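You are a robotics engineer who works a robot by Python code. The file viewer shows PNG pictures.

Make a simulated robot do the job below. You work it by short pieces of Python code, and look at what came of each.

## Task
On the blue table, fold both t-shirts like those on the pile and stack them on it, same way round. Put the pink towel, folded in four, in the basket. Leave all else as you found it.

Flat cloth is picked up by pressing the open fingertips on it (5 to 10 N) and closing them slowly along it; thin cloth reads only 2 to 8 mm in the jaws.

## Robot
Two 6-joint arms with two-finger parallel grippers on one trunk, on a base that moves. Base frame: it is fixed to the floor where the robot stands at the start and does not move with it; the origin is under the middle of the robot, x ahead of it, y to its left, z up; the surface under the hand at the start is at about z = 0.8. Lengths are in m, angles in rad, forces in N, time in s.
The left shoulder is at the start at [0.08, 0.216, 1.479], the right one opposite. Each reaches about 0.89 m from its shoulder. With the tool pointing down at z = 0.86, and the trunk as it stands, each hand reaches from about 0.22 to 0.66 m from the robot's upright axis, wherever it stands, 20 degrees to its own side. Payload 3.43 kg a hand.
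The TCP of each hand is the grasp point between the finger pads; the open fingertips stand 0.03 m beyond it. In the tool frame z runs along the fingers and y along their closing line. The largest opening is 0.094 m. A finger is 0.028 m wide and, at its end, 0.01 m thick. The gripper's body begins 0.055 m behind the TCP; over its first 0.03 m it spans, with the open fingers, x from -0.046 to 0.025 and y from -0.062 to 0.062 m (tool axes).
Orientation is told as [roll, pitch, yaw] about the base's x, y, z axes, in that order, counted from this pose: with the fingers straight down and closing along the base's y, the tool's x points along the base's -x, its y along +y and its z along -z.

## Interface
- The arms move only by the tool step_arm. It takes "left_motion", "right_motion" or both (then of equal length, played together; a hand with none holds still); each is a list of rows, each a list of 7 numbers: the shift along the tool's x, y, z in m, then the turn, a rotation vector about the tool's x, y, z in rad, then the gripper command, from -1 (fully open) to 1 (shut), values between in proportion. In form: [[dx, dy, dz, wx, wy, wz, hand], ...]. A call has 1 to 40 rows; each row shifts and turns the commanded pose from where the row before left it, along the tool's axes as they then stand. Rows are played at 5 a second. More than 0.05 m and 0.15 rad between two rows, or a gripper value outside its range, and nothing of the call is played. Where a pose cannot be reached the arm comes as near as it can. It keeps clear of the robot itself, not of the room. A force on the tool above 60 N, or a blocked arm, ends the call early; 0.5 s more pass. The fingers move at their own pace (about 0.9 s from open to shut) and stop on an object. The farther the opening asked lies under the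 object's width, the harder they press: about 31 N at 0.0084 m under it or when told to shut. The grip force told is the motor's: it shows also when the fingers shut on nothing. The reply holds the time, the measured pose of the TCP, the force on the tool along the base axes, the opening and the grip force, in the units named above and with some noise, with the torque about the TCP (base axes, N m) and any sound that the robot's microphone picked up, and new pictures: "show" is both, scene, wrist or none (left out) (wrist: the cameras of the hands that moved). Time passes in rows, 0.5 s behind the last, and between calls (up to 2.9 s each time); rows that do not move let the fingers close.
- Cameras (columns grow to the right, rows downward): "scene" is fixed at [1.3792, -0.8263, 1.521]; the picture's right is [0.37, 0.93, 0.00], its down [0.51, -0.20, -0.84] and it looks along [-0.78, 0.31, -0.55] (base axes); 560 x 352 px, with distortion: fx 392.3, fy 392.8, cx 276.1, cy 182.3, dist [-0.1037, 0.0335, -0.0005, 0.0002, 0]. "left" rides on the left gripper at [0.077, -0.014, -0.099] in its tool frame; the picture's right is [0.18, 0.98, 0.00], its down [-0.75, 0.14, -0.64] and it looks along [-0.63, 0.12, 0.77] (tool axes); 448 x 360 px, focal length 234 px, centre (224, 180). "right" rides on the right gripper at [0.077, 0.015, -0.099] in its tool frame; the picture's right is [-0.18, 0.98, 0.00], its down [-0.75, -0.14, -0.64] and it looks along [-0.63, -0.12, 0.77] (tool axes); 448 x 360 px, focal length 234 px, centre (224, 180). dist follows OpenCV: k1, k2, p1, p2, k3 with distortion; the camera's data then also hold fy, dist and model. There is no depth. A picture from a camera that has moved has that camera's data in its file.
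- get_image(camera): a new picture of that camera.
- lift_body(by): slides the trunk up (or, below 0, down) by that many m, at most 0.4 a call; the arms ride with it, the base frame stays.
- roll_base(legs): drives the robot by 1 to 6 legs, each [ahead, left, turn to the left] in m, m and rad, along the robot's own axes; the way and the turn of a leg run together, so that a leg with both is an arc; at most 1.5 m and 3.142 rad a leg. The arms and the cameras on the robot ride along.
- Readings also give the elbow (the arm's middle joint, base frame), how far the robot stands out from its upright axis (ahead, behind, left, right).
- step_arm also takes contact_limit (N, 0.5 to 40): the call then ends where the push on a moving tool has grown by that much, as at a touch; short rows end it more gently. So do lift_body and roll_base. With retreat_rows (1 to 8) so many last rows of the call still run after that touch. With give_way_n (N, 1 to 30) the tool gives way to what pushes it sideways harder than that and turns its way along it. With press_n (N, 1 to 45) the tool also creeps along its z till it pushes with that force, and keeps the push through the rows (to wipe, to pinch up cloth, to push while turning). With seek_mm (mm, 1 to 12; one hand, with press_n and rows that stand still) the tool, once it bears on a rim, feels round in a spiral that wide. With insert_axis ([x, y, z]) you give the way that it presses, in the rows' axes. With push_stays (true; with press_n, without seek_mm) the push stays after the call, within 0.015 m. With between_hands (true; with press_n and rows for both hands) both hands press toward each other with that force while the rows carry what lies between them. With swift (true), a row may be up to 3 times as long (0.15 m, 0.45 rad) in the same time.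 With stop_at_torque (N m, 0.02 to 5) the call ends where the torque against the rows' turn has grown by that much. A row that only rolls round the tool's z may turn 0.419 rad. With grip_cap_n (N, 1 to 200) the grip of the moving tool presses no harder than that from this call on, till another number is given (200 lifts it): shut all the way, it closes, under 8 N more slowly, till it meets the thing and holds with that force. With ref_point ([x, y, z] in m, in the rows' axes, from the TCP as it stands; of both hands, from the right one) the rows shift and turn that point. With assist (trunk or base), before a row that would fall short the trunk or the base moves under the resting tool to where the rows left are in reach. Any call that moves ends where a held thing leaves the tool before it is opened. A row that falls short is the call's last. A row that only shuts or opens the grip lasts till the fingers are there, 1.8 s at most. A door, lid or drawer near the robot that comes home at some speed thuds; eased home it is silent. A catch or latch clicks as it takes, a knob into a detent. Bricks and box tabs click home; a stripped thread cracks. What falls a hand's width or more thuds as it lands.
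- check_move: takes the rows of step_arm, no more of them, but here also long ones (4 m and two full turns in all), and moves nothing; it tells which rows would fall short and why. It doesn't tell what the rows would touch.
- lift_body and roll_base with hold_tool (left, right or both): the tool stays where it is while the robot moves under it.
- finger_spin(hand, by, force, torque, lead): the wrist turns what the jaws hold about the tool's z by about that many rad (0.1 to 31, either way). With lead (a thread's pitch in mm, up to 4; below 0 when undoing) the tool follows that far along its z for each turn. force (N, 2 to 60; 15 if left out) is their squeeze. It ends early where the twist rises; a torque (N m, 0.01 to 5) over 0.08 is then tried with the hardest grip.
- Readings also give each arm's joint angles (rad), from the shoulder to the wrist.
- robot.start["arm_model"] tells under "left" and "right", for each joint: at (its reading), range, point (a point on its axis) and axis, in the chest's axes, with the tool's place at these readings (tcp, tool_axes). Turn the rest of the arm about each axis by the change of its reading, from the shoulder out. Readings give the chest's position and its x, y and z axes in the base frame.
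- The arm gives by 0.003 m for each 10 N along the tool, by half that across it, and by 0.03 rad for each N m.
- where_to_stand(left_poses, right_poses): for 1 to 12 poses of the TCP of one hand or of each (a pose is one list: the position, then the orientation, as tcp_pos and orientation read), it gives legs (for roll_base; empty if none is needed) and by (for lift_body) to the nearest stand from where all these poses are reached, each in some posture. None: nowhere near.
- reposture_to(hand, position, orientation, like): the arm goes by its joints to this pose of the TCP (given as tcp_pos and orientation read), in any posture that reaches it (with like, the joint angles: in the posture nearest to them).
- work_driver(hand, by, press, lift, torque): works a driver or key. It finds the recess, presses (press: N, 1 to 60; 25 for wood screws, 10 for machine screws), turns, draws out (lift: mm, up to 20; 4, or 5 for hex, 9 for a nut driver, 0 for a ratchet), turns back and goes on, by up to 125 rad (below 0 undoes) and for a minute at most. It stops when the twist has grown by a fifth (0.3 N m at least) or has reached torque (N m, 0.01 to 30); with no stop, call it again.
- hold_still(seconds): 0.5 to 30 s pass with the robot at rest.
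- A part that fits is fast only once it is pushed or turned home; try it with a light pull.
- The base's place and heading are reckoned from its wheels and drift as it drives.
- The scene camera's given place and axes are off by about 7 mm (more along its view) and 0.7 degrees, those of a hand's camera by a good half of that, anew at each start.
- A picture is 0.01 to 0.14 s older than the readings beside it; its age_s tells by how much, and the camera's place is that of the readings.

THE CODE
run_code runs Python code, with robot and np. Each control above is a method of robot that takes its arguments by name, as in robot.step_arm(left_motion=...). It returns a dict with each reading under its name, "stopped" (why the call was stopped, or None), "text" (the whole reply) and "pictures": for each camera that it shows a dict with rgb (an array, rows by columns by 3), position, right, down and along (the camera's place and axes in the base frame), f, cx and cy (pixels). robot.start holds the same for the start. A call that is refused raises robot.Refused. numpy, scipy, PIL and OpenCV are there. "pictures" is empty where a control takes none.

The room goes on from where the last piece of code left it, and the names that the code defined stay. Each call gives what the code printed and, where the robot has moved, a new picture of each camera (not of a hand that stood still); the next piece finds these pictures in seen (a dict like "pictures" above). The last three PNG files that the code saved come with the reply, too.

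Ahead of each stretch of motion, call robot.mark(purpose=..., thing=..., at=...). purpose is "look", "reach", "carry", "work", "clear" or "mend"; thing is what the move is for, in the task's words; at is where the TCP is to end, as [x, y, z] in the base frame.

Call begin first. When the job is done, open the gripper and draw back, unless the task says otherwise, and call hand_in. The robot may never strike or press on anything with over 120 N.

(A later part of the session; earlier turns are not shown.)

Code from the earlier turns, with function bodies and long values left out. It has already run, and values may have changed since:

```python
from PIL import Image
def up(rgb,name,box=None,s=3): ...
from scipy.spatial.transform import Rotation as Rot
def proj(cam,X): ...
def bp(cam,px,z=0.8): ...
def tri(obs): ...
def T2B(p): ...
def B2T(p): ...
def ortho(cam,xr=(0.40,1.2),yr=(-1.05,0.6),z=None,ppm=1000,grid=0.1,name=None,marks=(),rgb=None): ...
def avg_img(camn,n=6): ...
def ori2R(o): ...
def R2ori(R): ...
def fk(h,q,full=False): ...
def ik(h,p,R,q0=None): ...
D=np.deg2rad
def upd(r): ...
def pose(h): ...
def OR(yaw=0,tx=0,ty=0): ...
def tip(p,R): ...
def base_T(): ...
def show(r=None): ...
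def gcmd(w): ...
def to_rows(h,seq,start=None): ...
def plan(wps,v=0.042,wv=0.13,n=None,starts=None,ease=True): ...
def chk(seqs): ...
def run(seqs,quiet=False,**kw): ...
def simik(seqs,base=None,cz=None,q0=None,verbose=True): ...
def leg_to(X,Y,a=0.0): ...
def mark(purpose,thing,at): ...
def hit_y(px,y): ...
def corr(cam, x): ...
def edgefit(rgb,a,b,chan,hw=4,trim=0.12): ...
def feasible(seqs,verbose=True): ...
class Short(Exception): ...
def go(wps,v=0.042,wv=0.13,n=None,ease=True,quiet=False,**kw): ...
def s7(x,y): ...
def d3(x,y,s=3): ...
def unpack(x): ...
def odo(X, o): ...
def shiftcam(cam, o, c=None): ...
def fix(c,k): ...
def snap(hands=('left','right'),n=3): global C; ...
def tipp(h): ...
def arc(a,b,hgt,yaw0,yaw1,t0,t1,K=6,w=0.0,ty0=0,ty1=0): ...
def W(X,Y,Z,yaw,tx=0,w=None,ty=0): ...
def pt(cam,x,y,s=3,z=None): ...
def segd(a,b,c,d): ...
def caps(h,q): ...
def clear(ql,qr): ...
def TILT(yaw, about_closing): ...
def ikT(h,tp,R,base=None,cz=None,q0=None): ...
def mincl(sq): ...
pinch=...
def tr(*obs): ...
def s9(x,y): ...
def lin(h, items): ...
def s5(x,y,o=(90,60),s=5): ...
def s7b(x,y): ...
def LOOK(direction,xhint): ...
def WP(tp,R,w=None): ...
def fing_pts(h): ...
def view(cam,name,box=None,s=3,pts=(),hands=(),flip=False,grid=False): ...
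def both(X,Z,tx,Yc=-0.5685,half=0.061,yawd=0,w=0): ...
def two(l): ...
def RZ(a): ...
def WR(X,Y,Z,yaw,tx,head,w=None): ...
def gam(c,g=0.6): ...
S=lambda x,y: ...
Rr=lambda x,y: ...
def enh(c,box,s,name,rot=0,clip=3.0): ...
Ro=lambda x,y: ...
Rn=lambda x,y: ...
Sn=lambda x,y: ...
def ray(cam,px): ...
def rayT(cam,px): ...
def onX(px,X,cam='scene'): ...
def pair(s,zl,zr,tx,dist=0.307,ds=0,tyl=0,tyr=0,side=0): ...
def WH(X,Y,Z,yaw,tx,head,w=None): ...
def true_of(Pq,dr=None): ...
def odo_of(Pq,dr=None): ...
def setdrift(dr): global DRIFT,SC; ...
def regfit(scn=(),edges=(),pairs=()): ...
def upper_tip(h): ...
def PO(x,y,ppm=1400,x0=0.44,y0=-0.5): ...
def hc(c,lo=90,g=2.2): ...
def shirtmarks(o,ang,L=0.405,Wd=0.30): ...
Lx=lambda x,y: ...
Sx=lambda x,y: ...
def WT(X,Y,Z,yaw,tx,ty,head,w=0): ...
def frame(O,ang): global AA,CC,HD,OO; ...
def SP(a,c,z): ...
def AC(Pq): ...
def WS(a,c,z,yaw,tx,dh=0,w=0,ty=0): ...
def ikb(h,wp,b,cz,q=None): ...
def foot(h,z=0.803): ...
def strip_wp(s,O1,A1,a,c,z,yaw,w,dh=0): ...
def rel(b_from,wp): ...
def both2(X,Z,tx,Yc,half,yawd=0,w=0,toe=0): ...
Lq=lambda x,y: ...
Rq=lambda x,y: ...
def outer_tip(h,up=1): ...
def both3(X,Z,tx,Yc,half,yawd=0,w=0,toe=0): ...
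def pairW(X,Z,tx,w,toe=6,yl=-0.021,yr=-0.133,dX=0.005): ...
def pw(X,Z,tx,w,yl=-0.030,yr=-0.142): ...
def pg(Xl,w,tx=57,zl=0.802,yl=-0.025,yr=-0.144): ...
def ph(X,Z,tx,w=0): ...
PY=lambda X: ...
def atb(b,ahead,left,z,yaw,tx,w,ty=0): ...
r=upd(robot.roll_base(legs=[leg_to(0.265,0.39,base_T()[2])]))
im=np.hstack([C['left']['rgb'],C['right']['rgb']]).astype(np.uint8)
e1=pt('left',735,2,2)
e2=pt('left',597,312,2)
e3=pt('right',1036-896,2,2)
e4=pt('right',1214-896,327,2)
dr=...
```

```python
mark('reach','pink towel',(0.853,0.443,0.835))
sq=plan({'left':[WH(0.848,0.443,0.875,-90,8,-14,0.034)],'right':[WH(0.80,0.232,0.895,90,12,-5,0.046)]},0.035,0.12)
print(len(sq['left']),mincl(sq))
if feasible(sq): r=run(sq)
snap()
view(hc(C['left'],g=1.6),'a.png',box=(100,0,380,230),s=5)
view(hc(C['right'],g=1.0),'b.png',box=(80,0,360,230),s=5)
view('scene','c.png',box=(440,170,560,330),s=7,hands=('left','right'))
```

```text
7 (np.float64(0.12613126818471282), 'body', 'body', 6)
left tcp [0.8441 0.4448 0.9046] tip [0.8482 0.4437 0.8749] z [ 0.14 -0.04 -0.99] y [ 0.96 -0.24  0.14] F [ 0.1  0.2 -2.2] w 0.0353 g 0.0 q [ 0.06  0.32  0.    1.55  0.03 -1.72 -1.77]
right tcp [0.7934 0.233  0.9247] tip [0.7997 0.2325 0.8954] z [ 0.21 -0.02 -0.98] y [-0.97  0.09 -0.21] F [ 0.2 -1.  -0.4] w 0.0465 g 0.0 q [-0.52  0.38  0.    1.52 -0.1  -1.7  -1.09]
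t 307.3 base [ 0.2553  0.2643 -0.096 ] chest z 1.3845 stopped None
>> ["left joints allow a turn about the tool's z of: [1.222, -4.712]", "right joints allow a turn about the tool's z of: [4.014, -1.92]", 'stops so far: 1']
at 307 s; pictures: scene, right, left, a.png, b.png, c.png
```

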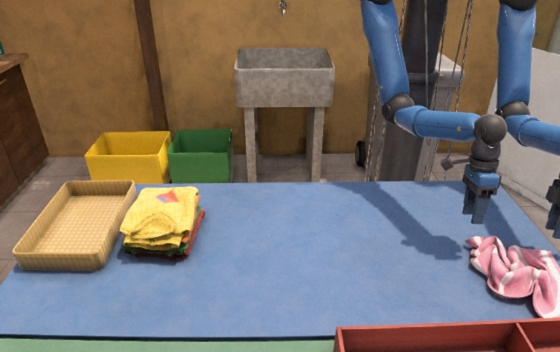

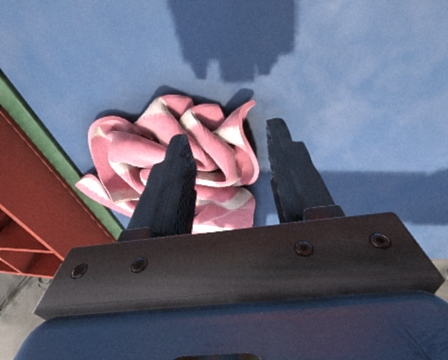

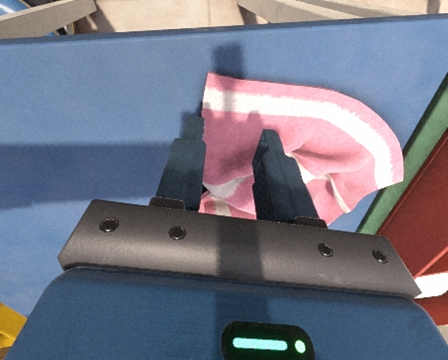

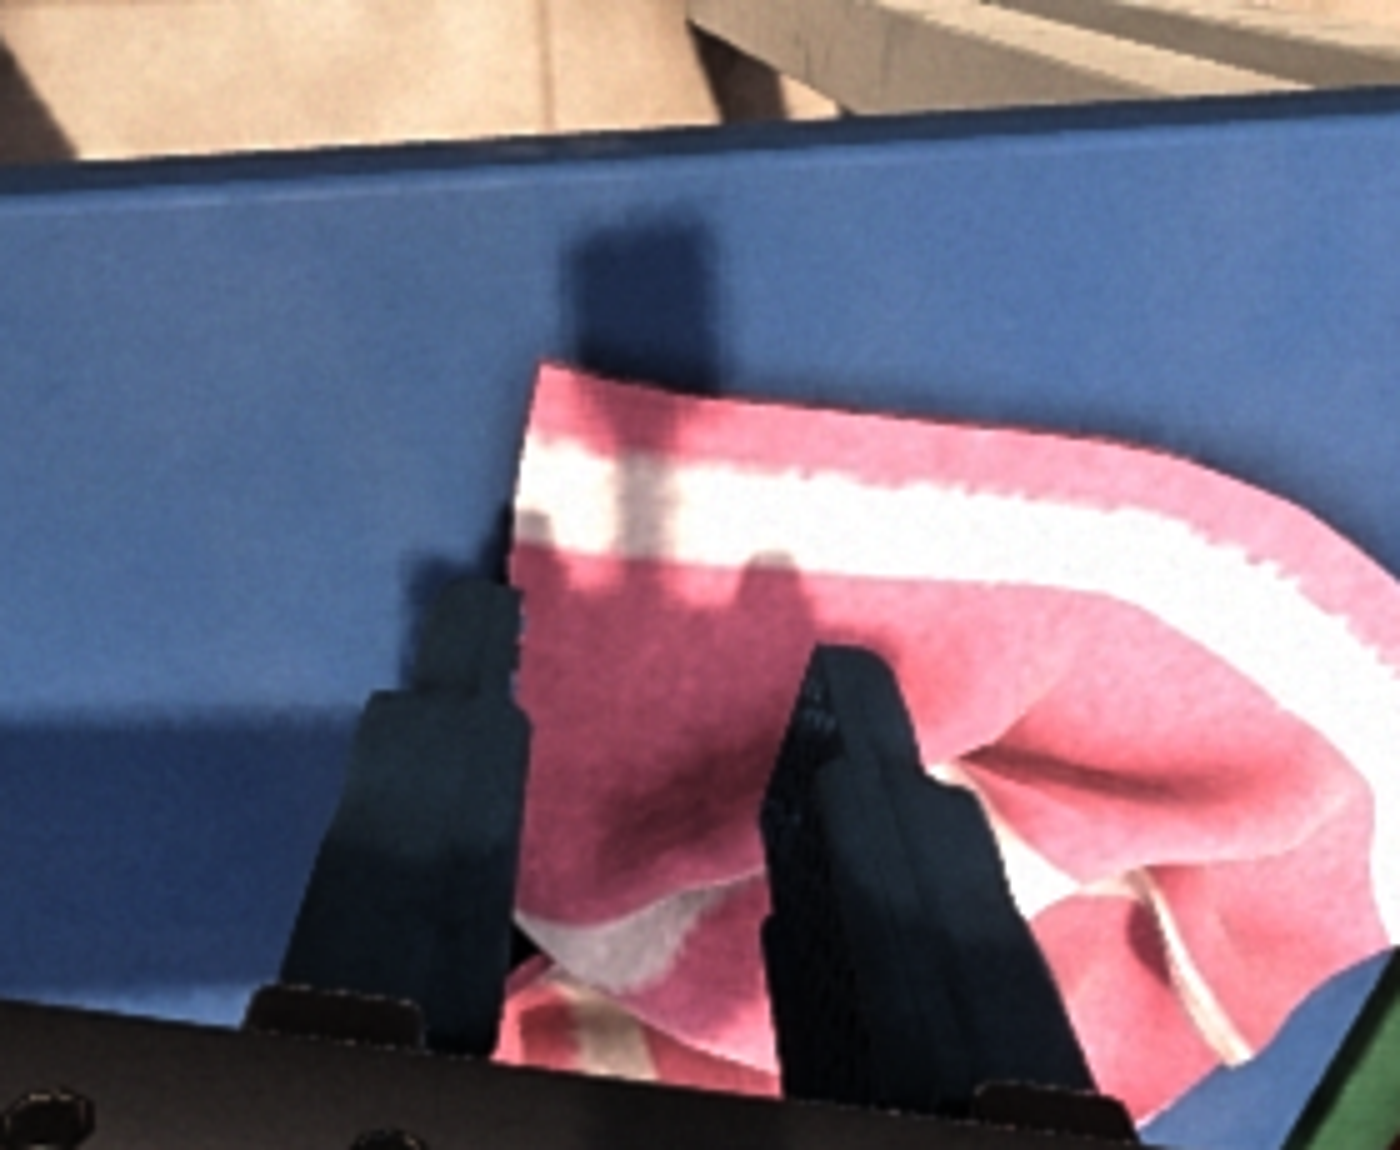

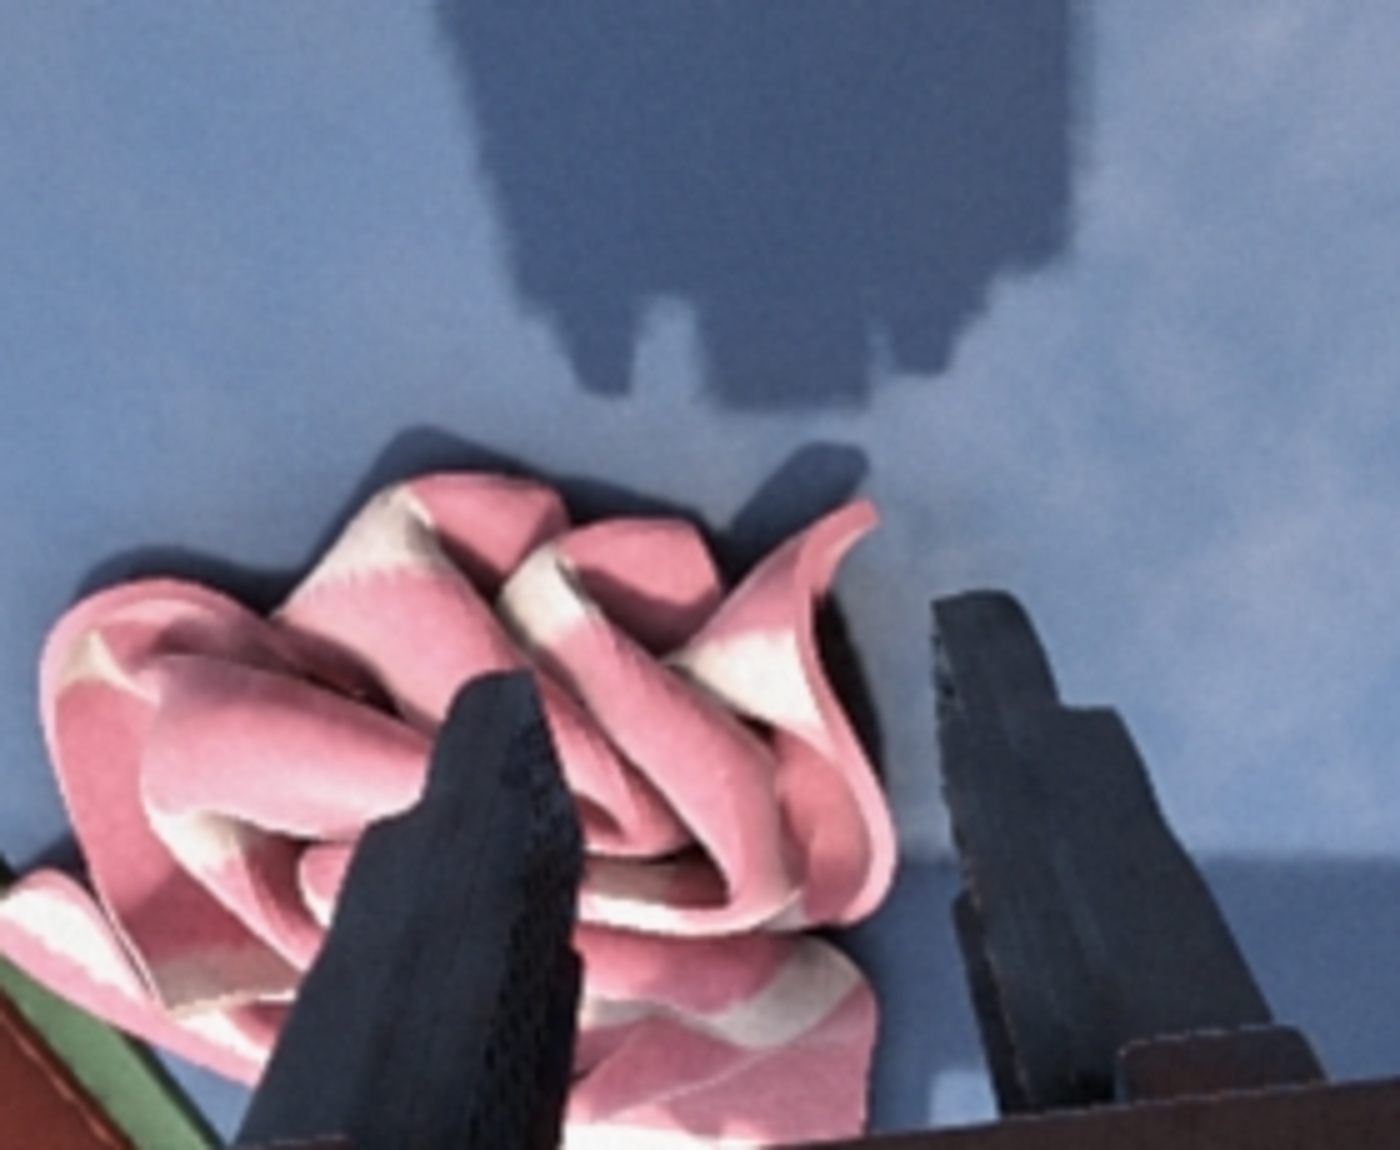

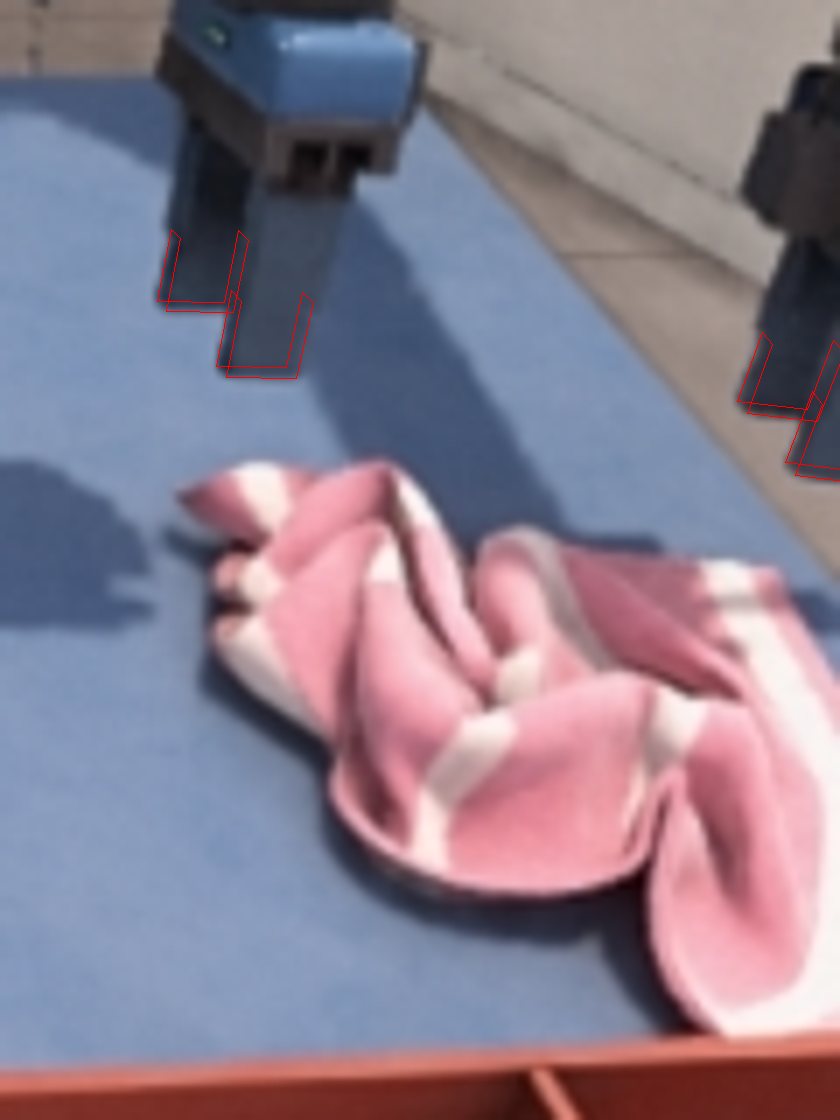

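```python
for nm,a,b in [('tip',(254.4,102),(465.2,241.0)),('rim s1',(241,126.4),(473.1,236.9)),('rim s2',(246,150),(480.8,236.4)),('low s1',(217,130),(477.8,246.4))]:
    print(nm,tr(('right',a),('scene',b)))
for nm,p in [('B',(542,360)),('near edge',(510,560)),('near edge2',(522,445)),('short edge',(720,397)),('short edge2',(1100,437)),('stripe o',(680,455)),('stripe i',(680,563))]:
    print(nm,pt('left',100*5+p[0],p[1],5,0.804).round(4))
print('B scene',pt('scene',551.0,251.3,1,0.804))
print('table end',pt('left',500+100,205,5,0.80),pt('left',500+1300,120,5,0.80))
```

```text
tip (array([0.7945, 0.2384, 0.8136]), array([0.0003, 0.0003]))
rim s1 (array([0.8054, 0.2489, 0.8368]), array([0.0002, 0.0002]))
rim s2 (array([0.8056, 0.2714, 0.8379]), array([0.0008, 0.0008]))
low s1 (array([0.8316, 0.2535, 0.8265]), array([0.0005, 0.0005]))
B [0.8454 0.4649 0.804 ]
near edge [0.8362 0.4313 0.804 ]
near edge2 [0.8406 0.4517 0.804 ]
short edge [0.8747 0.4561 0.804 ]
short edge2 [0.9448 0.4418 0.804 ]
stripe o [0.8677 0.447  0.804 ]
stripe i [0.8673 0.4269 0.804 ]
B scene [0.84121255 0.46748929 0.804     ]
table end [0.78341389 0.49139367 0.8       ] [0.96915092 0.48778282 0.8       ]
at 307 s; pictures: none, as the robot has not moved
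```

```python
print('ridge stripe end',tr(('right',(80+560/5,552/5)),('scene',(455+350/18,225+490/18))))
print('ridge stripe in',tr(('right',(80+595/5,615/5)),('scene',(455+395/18,225+445/18))))
# epipolar sampling of the ridge's near flank
for px in [(660,665),(720,710),(765,760)]:
    o,d=rayT(C['right'],(80+px[0]/5,px[1]/5))
    print(px,[ (o+d*(z-o[2])/d[2]).round(3).tolist() for z in (0.83,0.84,0.85)])
def fpts(wp):
    p,R,w=wp; t=p+0.03*R[:,2]; out=[]
    for s in(-1,1):
        for x,y in((-.014,w/2),(.014,w/2),(.014,w/2+.01),(-.014,w/2+.01)): out.append(t+R[:,0]*x+R[:,1]*s*y)
    return out
GA=WP([0.819,0.254,0.829],RZ(-3)@Rot.from_euler('x',D(12)).as_matrix()@OR(90,48),0.036)
print(np.round(fpts(GA),3))
view('right','b.png',box=(160,60,300,200),s=7,pts=fpts(GA)+[np.array([0.819,0.254,0.829])])
view('scene','a.png',box=(455,220,515,275),s=16,pts=fpts(GA)+[np.array([0.819,0.254,0.829])])
```

```text
ridge stripe end (array([0.851 , 0.2334, 0.8243]), array([0.0015, 0.0015]))
ridge stripe in (array([0.8461, 0.2432, 0.8284]), array([0.0001, 0.0001]))
(660, 665) [[0.836, 0.255, 0.83], [0.832, 0.249, 0.84], [0.827, 0.244, 0.85]]
(720, 710) [[0.827, 0.266, 0.83], [0.823, 0.26, 0.84], [0.82, 0.254, 0.85]]
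(765, 760) [[0.821, 0.278, 0.83], [0.818, 0.272, 0.84], [0.814, 0.265, 0.85]]
[[0.832 0.264 0.845]
 [0.83  0.237 0.839]
 [0.837 0.235 0.846]
 [0.838 0.262 0.852]
 [0.808 0.271 0.819]
 [0.806 0.244 0.813]
 [0.8   0.246 0.806]
 [0.801 0.273 0.812]]
at 307 s; pictures: b.png, a.png
```

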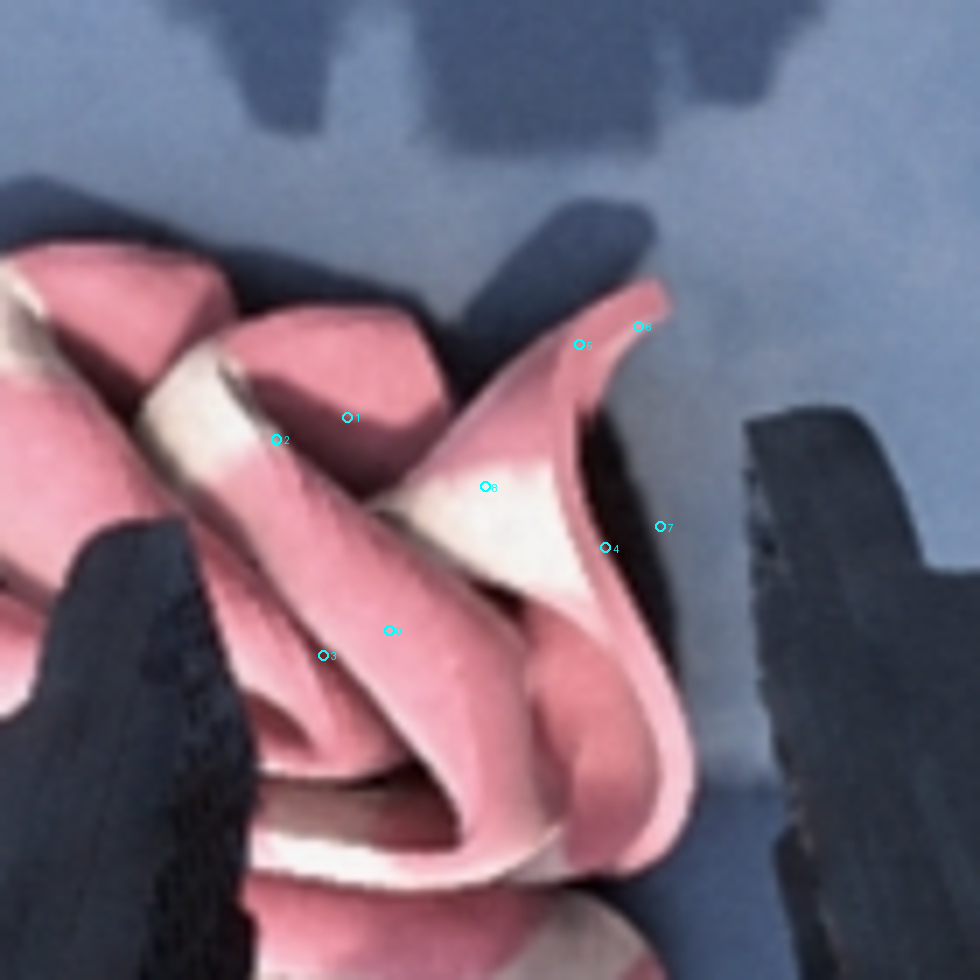

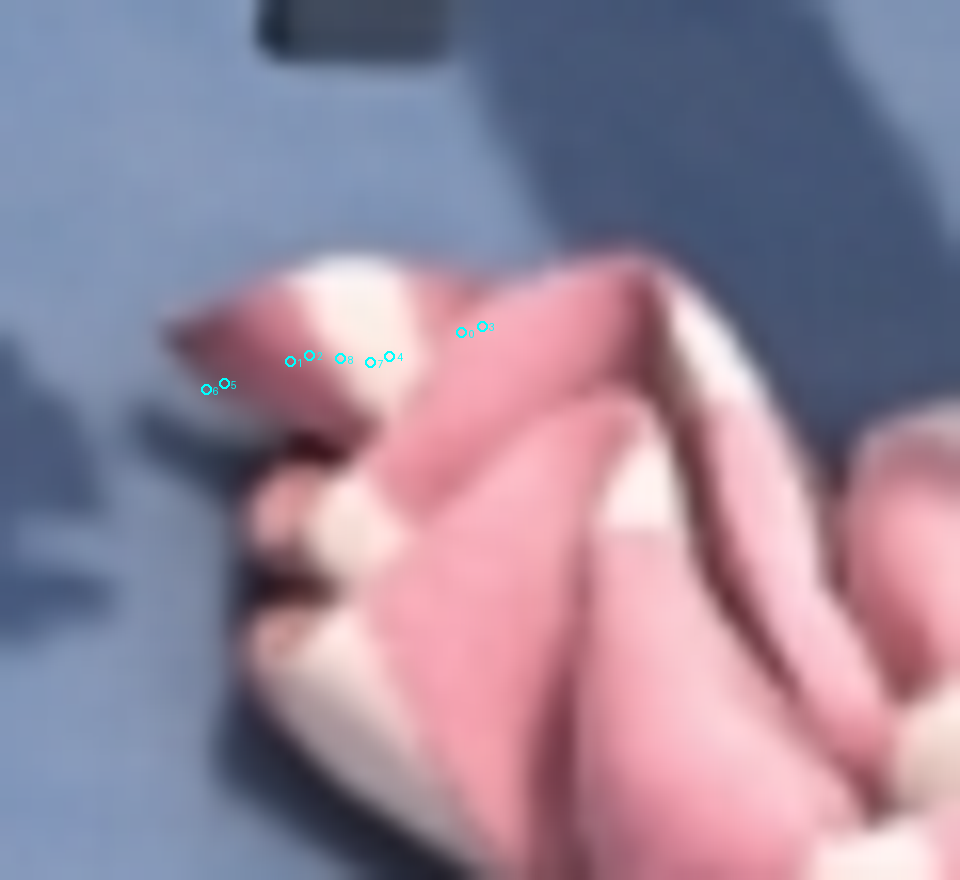

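```python
RA=RZ(16)@Rot.from_euler('x',D(15)).as_matrix()@OR(90,48)
PA=np.array([0.818,0.252,0.829]); GA=WP(PA,RA,0.031)
print(np.round(fpts(GA),3))
pre=lambda d,w=0.031: WP(PA-d*RA[:,2],RA,w)
mark('reach','pink towel',GA[0])
sq=plan({'left':[WH(0.858,0.4415,0.84,-90,2,-15.5,0.034),WH(0.8616,0.4407,0.816,-90,0,-15.5,0.034)],'right':[pre(0.05,0.036),pre(0.026)]},0.025,0.12)
print(len(sq['left']),mincl(sq))
if feasible(sq): r=run(sq)
snap()
view(hc(C['left'],g=1.6),'a.png',box=(130,40,350,230),s=5)
view(hc(C['right'],g=1.0),'b.png',box=(120,30,340,230),s=5,pts=fpts(GA))
view('scene','c.png',box=(440,190,560,310),s=8)
```

```text
[[0.825 0.265 0.844]
 [0.833 0.239 0.837]
 [0.839 0.239 0.844]
 [0.832 0.265 0.851]
 [0.803 0.265 0.821]
 [0.811 0.239 0.814]
 [0.804 0.239 0.807]
 [0.797 0.265 0.814]]
9 (np.float64(0.13333977686852255), 'body', 'body', 0)
left tcp [0.8611 0.4406 0.8458] tip [0.8611 0.4406 0.8158] z [ 0.  0. -1.] y [ 0.96 -0.27  0.  ] F [ 1.  -0.4 -1.8] w 0.0353 g 0.1 q [ 0.04  0.44  0.    1.18  0.   -1.62 -1.78]
right tcp [0.7815 0.2313 0.8653] tip [0.8013 0.2425 0.8458] z [ 0.66  0.37 -0.65] y [-0.7  -0.   -0.71] F [ 1.6 -1.1 -1.1] w 0.0327 g 0.1 q [-0.43 -0.01  0.    1.62  0.2  -0.77 -1.48]
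t 309.6 base [ 0.2554  0.2643 -0.096 ] chest z 1.3845 stopped None
>> ["left joints allow a turn about the tool's z of: [1.222, -4.712]", "right joints allow a turn about the tool's z of: [4.363, -1.396]", 'stops so far: 1']
at 310 s; pictures: scene, right, left, a.png, b.png, c.png
```

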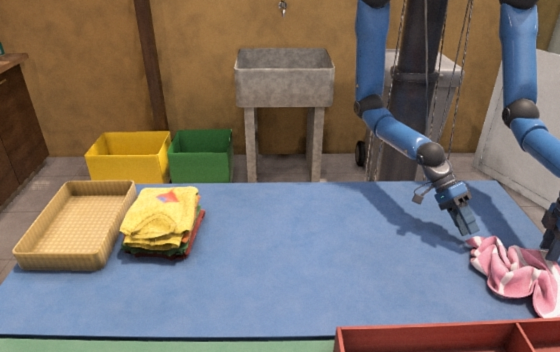

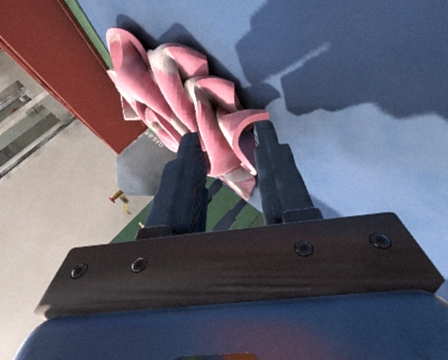

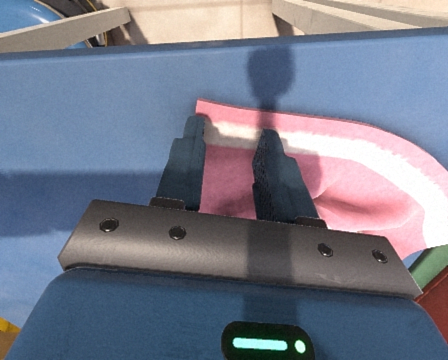

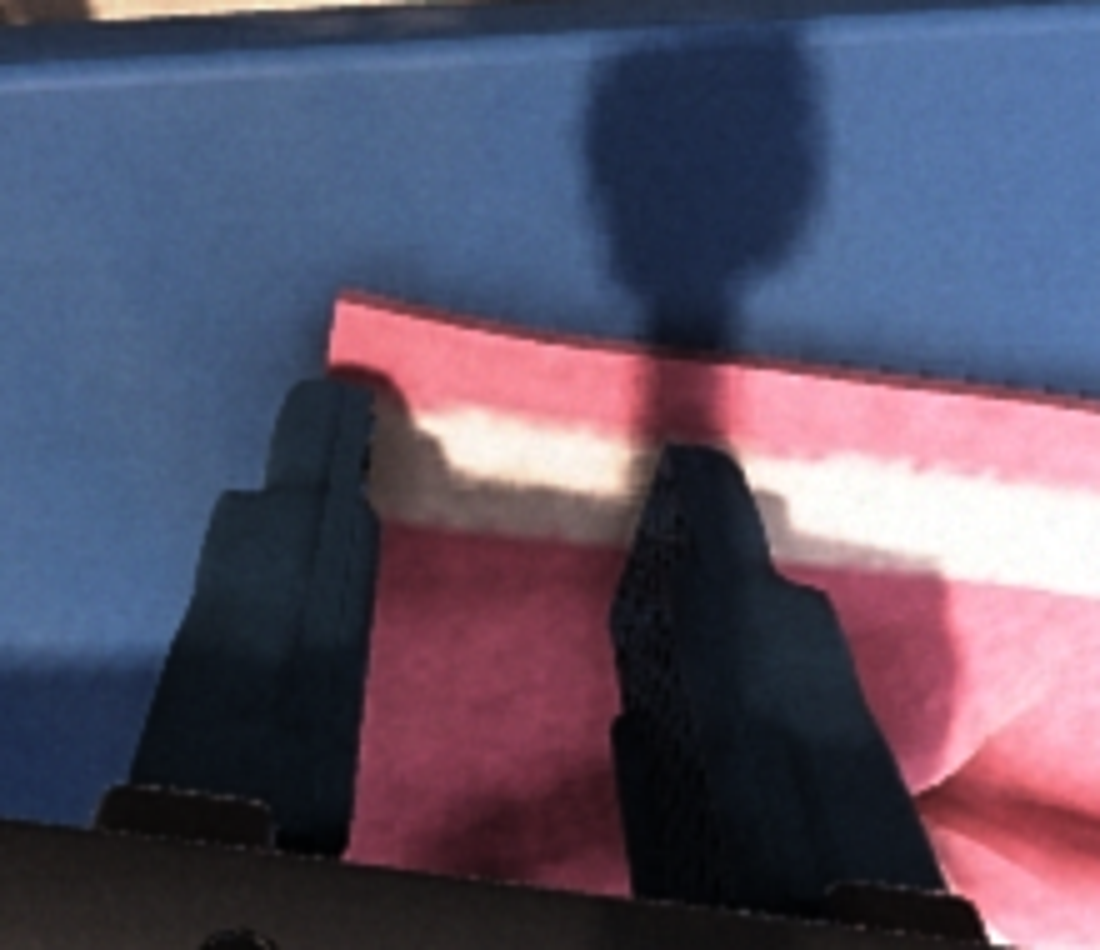

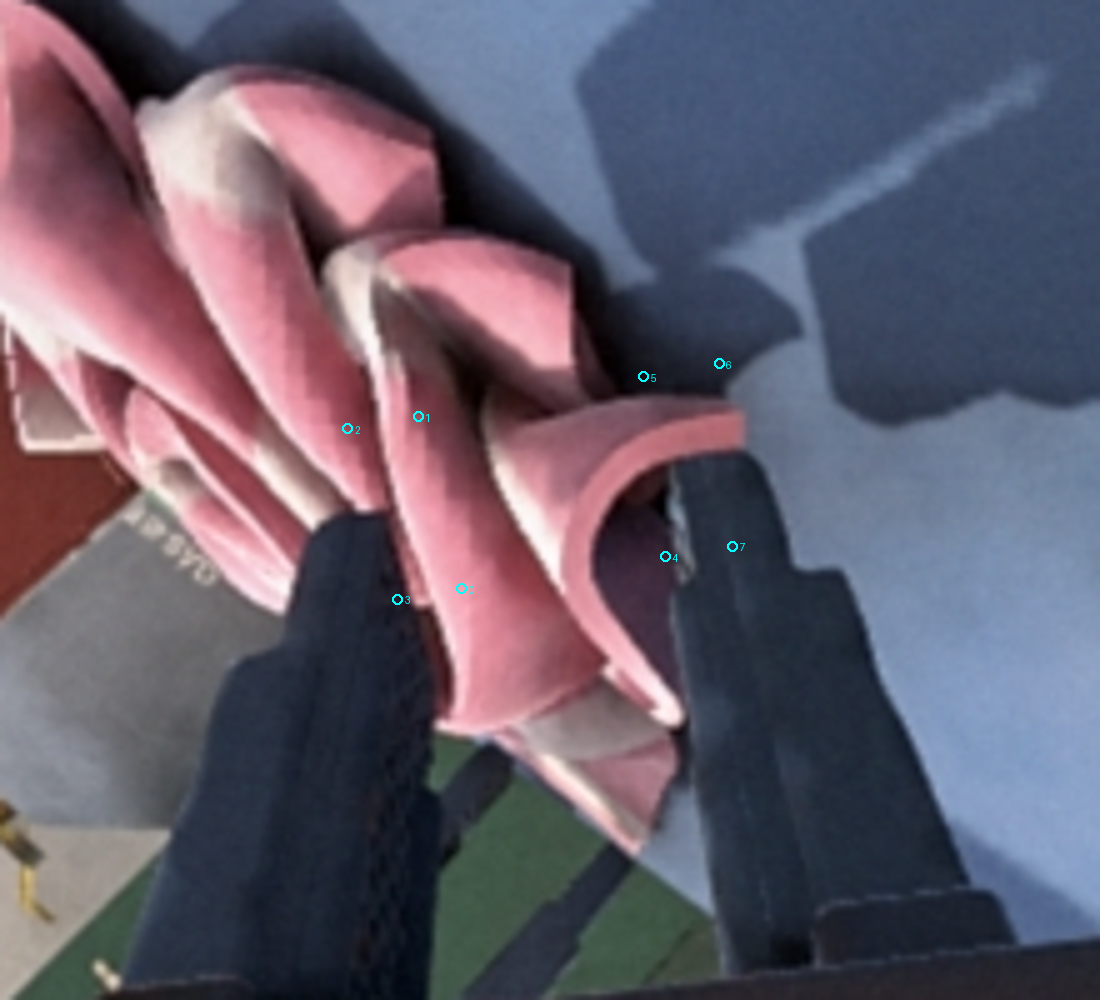

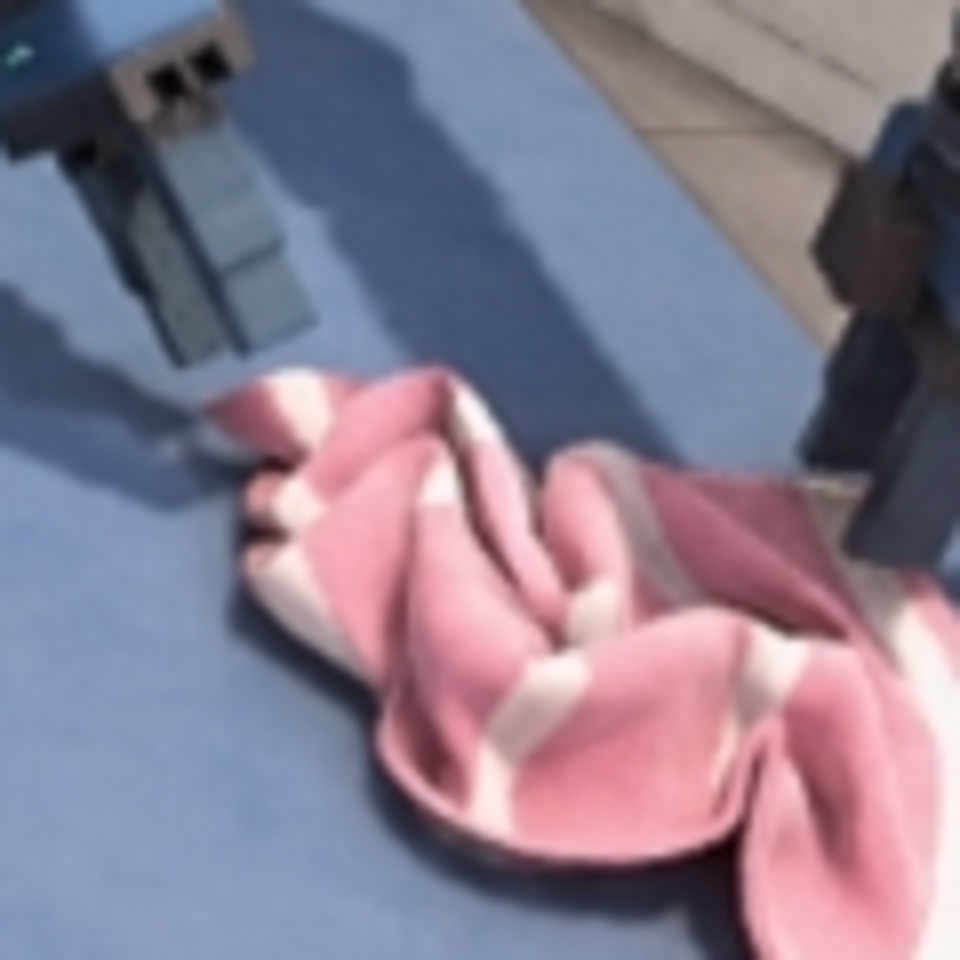

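```python
tipA=tr(('right',(120+742/5,30+428/5)),('scene',(465.2,241.0)))[0]; print(tipA)
s1=tr(('right',(120+575/5,30+545/5)),('scene',(473.1,236.9)));print(s1)
s2=tr(('right',(120+600/5,30+630/5)),('scene',(480.8,236.4)));print(s2)
s0=tr(('right',(120+640/5,30+455/5)),('scene',(468.5,238.8)));print(s0)
def inT(wp,P):
    p,R,w=wp; return (R.T@(np.asarray(P)-p-0.03*R[:,2])).round(4)
for head,roll,P in [(16,15,PA),(6,25,[0.819,0.257,0.830]),(4,28,[0.819,0.256,0.830]),(8,30,[0.818,0.256,0.830])]:
    R_=RZ(head)@Rot.from_euler('x',D(roll)).as_matrix()@OR(90,50); g=WP(P,R_,0.031)
    print(head,roll,R_[:,2].round(2),[inT(g,q).tolist() for q in(tipA,s0[0],s1[0],s2[0])],'low',np.round(fpts(g),3)[:,2].min())
```

```text
[0.7946 0.2383 0.8142]
(array([0.8058, 0.2486, 0.8365]), array([0.0006, 0.0006]))
(array([0.8052, 0.2706, 0.8359]), array([0.0012, 0.0012]))
(array([0.8021, 0.2394, 0.8265]), array([0.0015, 0.0015]))
16 15 [ 0.69  0.37 -0.62] [[0.0103, 0.0265, -0.0121], [0.0081, 0.0124, -0.0141], [-0.002, 0.0026, -0.0143], [-0.0225, 0.0038, -0.0062]] low 0.807
6 25 [ 0.73  0.35 -0.58] [[0.0212, 0.0226, -0.0152], [0.0157, 0.0093, -0.0165], [0.0036, 0.0022, -0.0164], [-0.0161, 0.0087, -0.0088]] low 0.806
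4 28 [ 0.74  0.35 -0.57] [[0.0215, 0.0214, -0.0154], [0.0152, 0.0084, -0.0165], [0.0027, 0.0021, -0.0161], [-0.0165, 0.0098, -0.0084]] low 0.806
8 30 [ 0.71  0.42 -0.56] [[0.0203, 0.0215, -0.0154], [0.0141, 0.0085, -0.0165], [0.0016, 0.002, -0.0155], [-0.017, 0.0091, -0.0062]] low 0.806
at 310 s; pictures: none, as the robot has not moved
```

```python
RA=RZ(2)@Rot.from_euler('x',D(26)).as_matrix()@OR(90,50); PA=np.array([0.8195,0.257,0.830]); GA=WP(PA,RA,0.031)
s0_=plan({'right':[WP(PA-0.019*RA[:,2],RA,0.031),GA]},0.009,0.08)
cl=[WP(PA+RA[:,0]*0.004*b+RA[:,2]*0.001*b,RA,w) for b,w in [(0.2,0.024),(0.6,0.016),(1,0.008),(1,0),(1,0),(1,0)]]
sq={'right':s0_['right']+cl}
mark('reach','pink towel',GA[0])
if feasible(sq): r=run(sq)
snap()
view(hc(C['right'],g=1.0),'b.png',box=(120,30,340,230),s=5)
view('scene','c.png',box=(440,190,560,310),s=8)
```

```text
left tcp [0.861  0.4406 0.8462] tip [0.8611 0.4406 0.8162] z [ 0. -0. -1.] y [ 0.96 -0.27  0.  ] F [ 1.2 -0.7 -2. ] w 0.0353 g 0.0 q [ 0.04  0.44  0.    1.18  0.   -1.62 -1.78]
right tcp [0.797  0.2439 0.8442] tip [0.8198 0.2531 0.8269] z [ 0.76  0.31 -0.58] y [-0.65  0.32 -0.69] F [ 0.5 -1.1 -1.4] w 0.0033 g 22.5 q [-0.5   0.02  0.    1.48 -0.03 -0.54 -0.96]
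t 313.8 base [ 0.2553  0.2643 -0.096 ] chest z 1.3845 stopped None
>> ["right joints allow a turn about the tool's z of: [3.84, -1.92]", 'stops so far: 1']
at 314 s; pictures: scene, right, b.png, c.png
```

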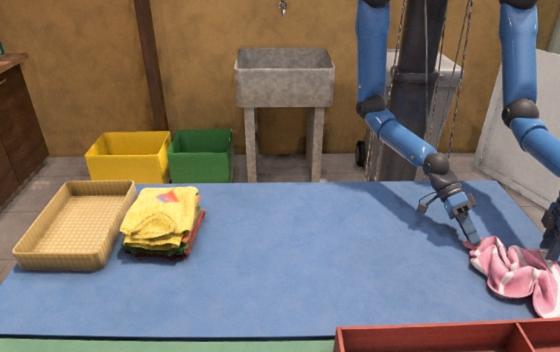

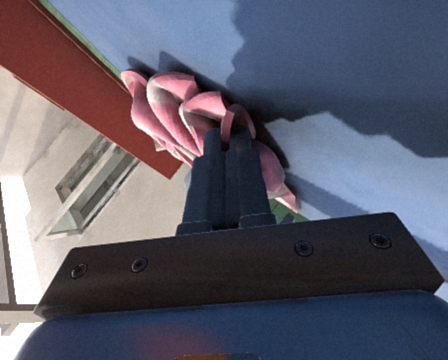

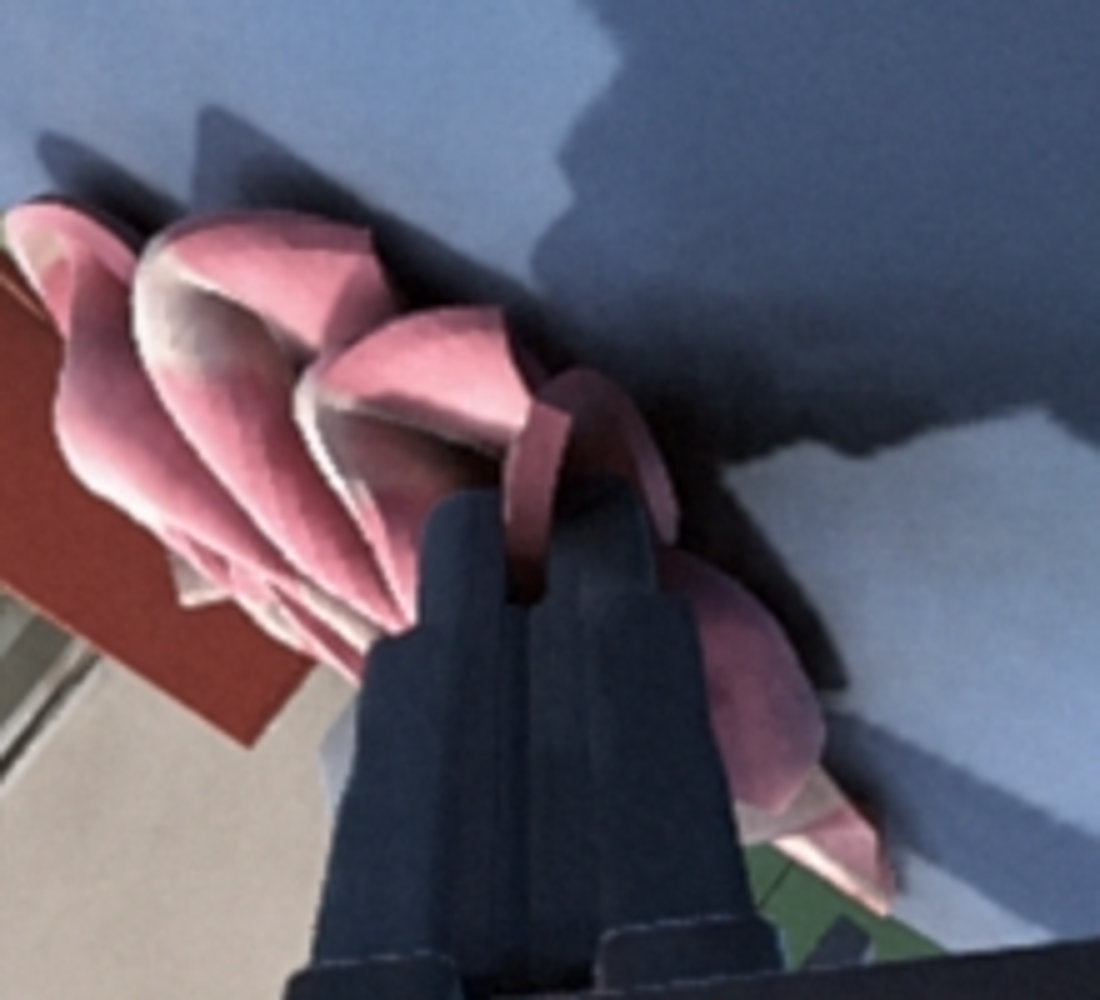

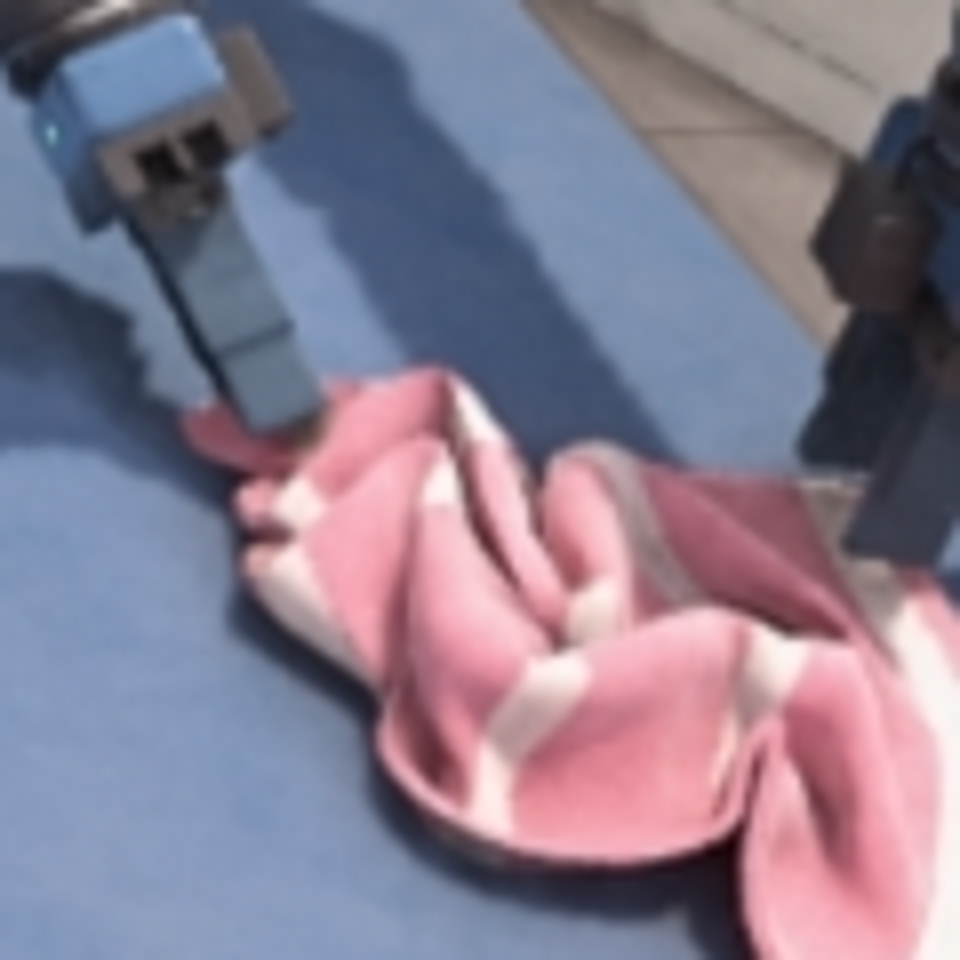

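```python
mark('reach','pink towel',(0.873,0.437,0.835))
r=pinch({'left':RZ(-15.5)@np.array([0.012,0,0])},f=8,nstill=4)
snap()
view(hc(C['left'],g=1.4),'a.png',box=(130,40,350,230),s=5)
```

```text
left tcp [0.8728 0.4373 0.8339] tip [0.8727 0.4375 0.8039] z [-0.  0. -1.] y [ 0.96 -0.27 -0.  ] F [-2.7  0.6  8. ] w 0.005 g 8.8 q [ 0.03  0.5   0.    1.04 -0.   -1.55 -1.78]
right tcp [0.7962 0.2439 0.8448] tip [0.8189 0.2531 0.8276] z [ 0.76  0.31 -0.57] y [-0.65  0.32 -0.69] F [ 1.1 -1.5 -0.3] w 0.0033 g 23.5 q [-0.5   0.02  0.    1.48 -0.03 -0.54 -0.96]
t 317.0 base [ 0.2553  0.2643 -0.096 ] chest z 1.3845 stopped None
>> ["left joints allow a turn about the tool's z of: [1.222, -4.712]", 'stops so far: 1']
at 317 s; pictures: scene, left, a.png
```

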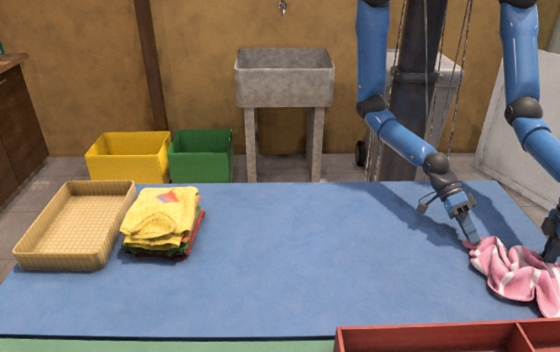

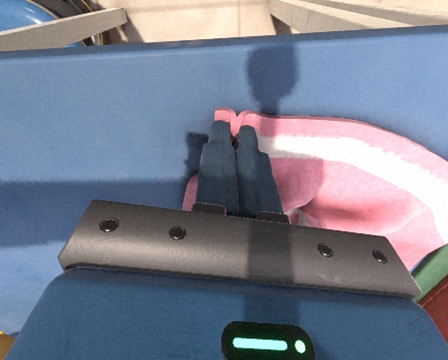

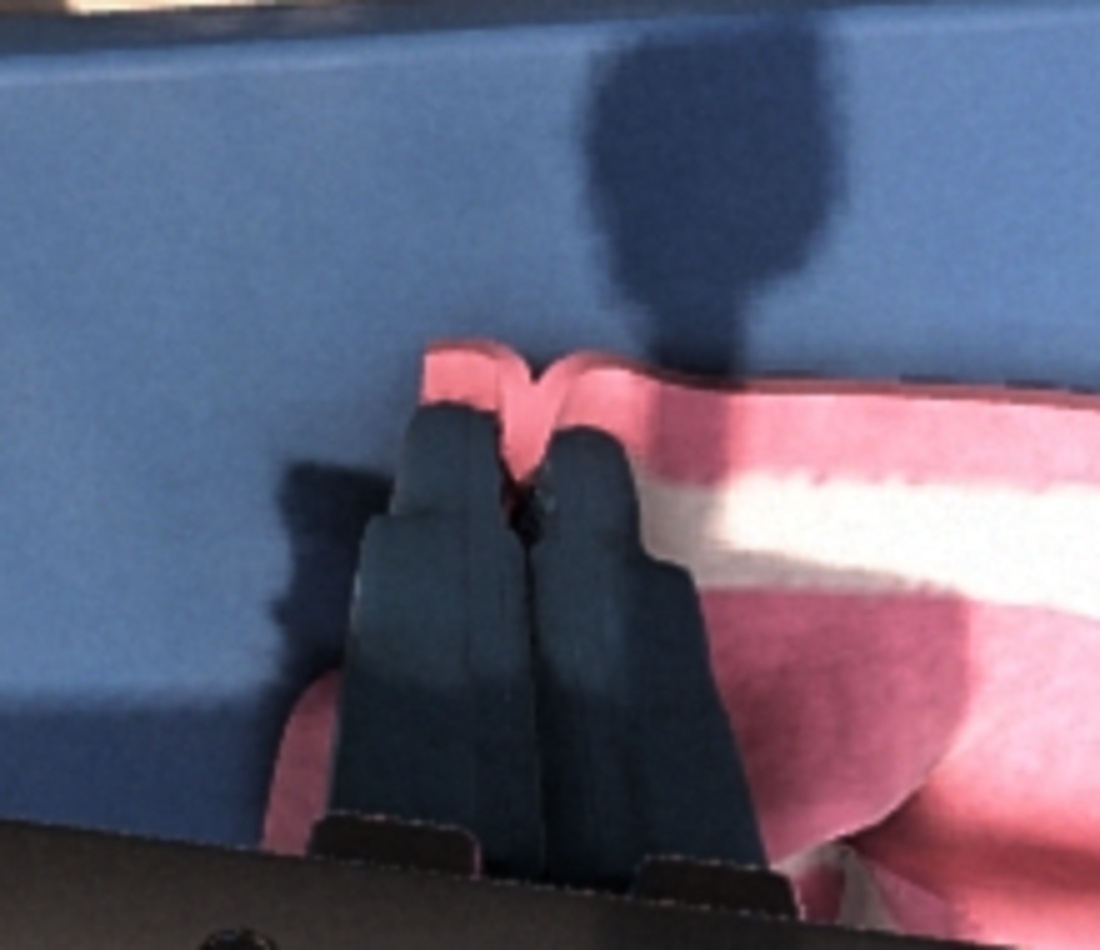

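```python
H=-5.5
def TW(Xc,Yc,Z,half,tx,head=H,dz=0.022,w=0,lean=(0,13)):
    Rz=RZ(head); c=np.array([Xc,Yc,0])
    return (WP(c+Rz@[0,half,Z-dz/2],Rz@OR(-90,tx,-lean[0]),w),WP(c+Rz@[0,-half,Z+dz/2],Rz@OR(90,tx,lean[1]),w))
l=[(WH(0.868,0.436,0.85,-90,6,-14,0),WP([0.812,0.235,0.875],RZ(0)@Rot.from_euler('x',D(22)).as_matrix()@OR(90,46),0)),
   (WH(0.858,0.43,0.96,-90,18,-10,0),WP([0.81,0.185,0.985],RZ(-3)@OR(90,38,15),0)),
   TW(0.84,0.275,1.09,0.15,30,-7),TW(0.85,0.265,1.17,0.157,36)]
sq=plan(two(l),0.033,0.12)
print(len(sq['left']),mincl(sq)); simik(sq)
mark('work','pink towel',(0.85,0.265,1.19))
if feasible(sq): r=run(sq)
snap()
im=np.hstack([C['left']['rgb'],C['right']['rgb']]).astype(np.uint8); Image.fromarray(im).resize((1792,720),Image.BICUBIC).save('c.png')
view('scene','a.png',box=(380,40,560,330),s=4)
```

```text
14 (np.float64(0.15001033008191403), 'body', 'fing', 0)
left n 14 maxerr 0.0093 at 13 maxdq [0.01 0.06 0.17 0.01 0.05 0.02] qmin [-0.    0.3   1.17 -0.   -2.   -1.77] qmax [ 0.04  0.45  2.21  0.03 -1.59 -1.57]
right n 14 maxerr 0.0088 at 13 maxdq [0.04 0.08 0.12 0.02 0.17 0.06] qmin [-0.49 -0.01  1.57 -0.03 -2.   -1.31] qmax [-0.17  0.51  2.19  0.12 -0.63 -0.98]
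check: left hand would fall short: row 14 (row 14: joint 5 at its end (1 is at the shoulder); short by 0.013 m and 0.0 rad; the last pose is in reach with the trunk moved by 0.05 m; with assist the robot looks for a place from which the rows are in reach)
right hand would fall short: row 13 (row 13: joint 5 at its end (1 is at the shoulder); short by 0.013 m and 0.017 rad; the last pose is in reach with the trunk moved by 0.05 m; with assist the robot looks for a place from which the rows are in reach)
at 317 s; pictures: scene, c.png, a.png
```

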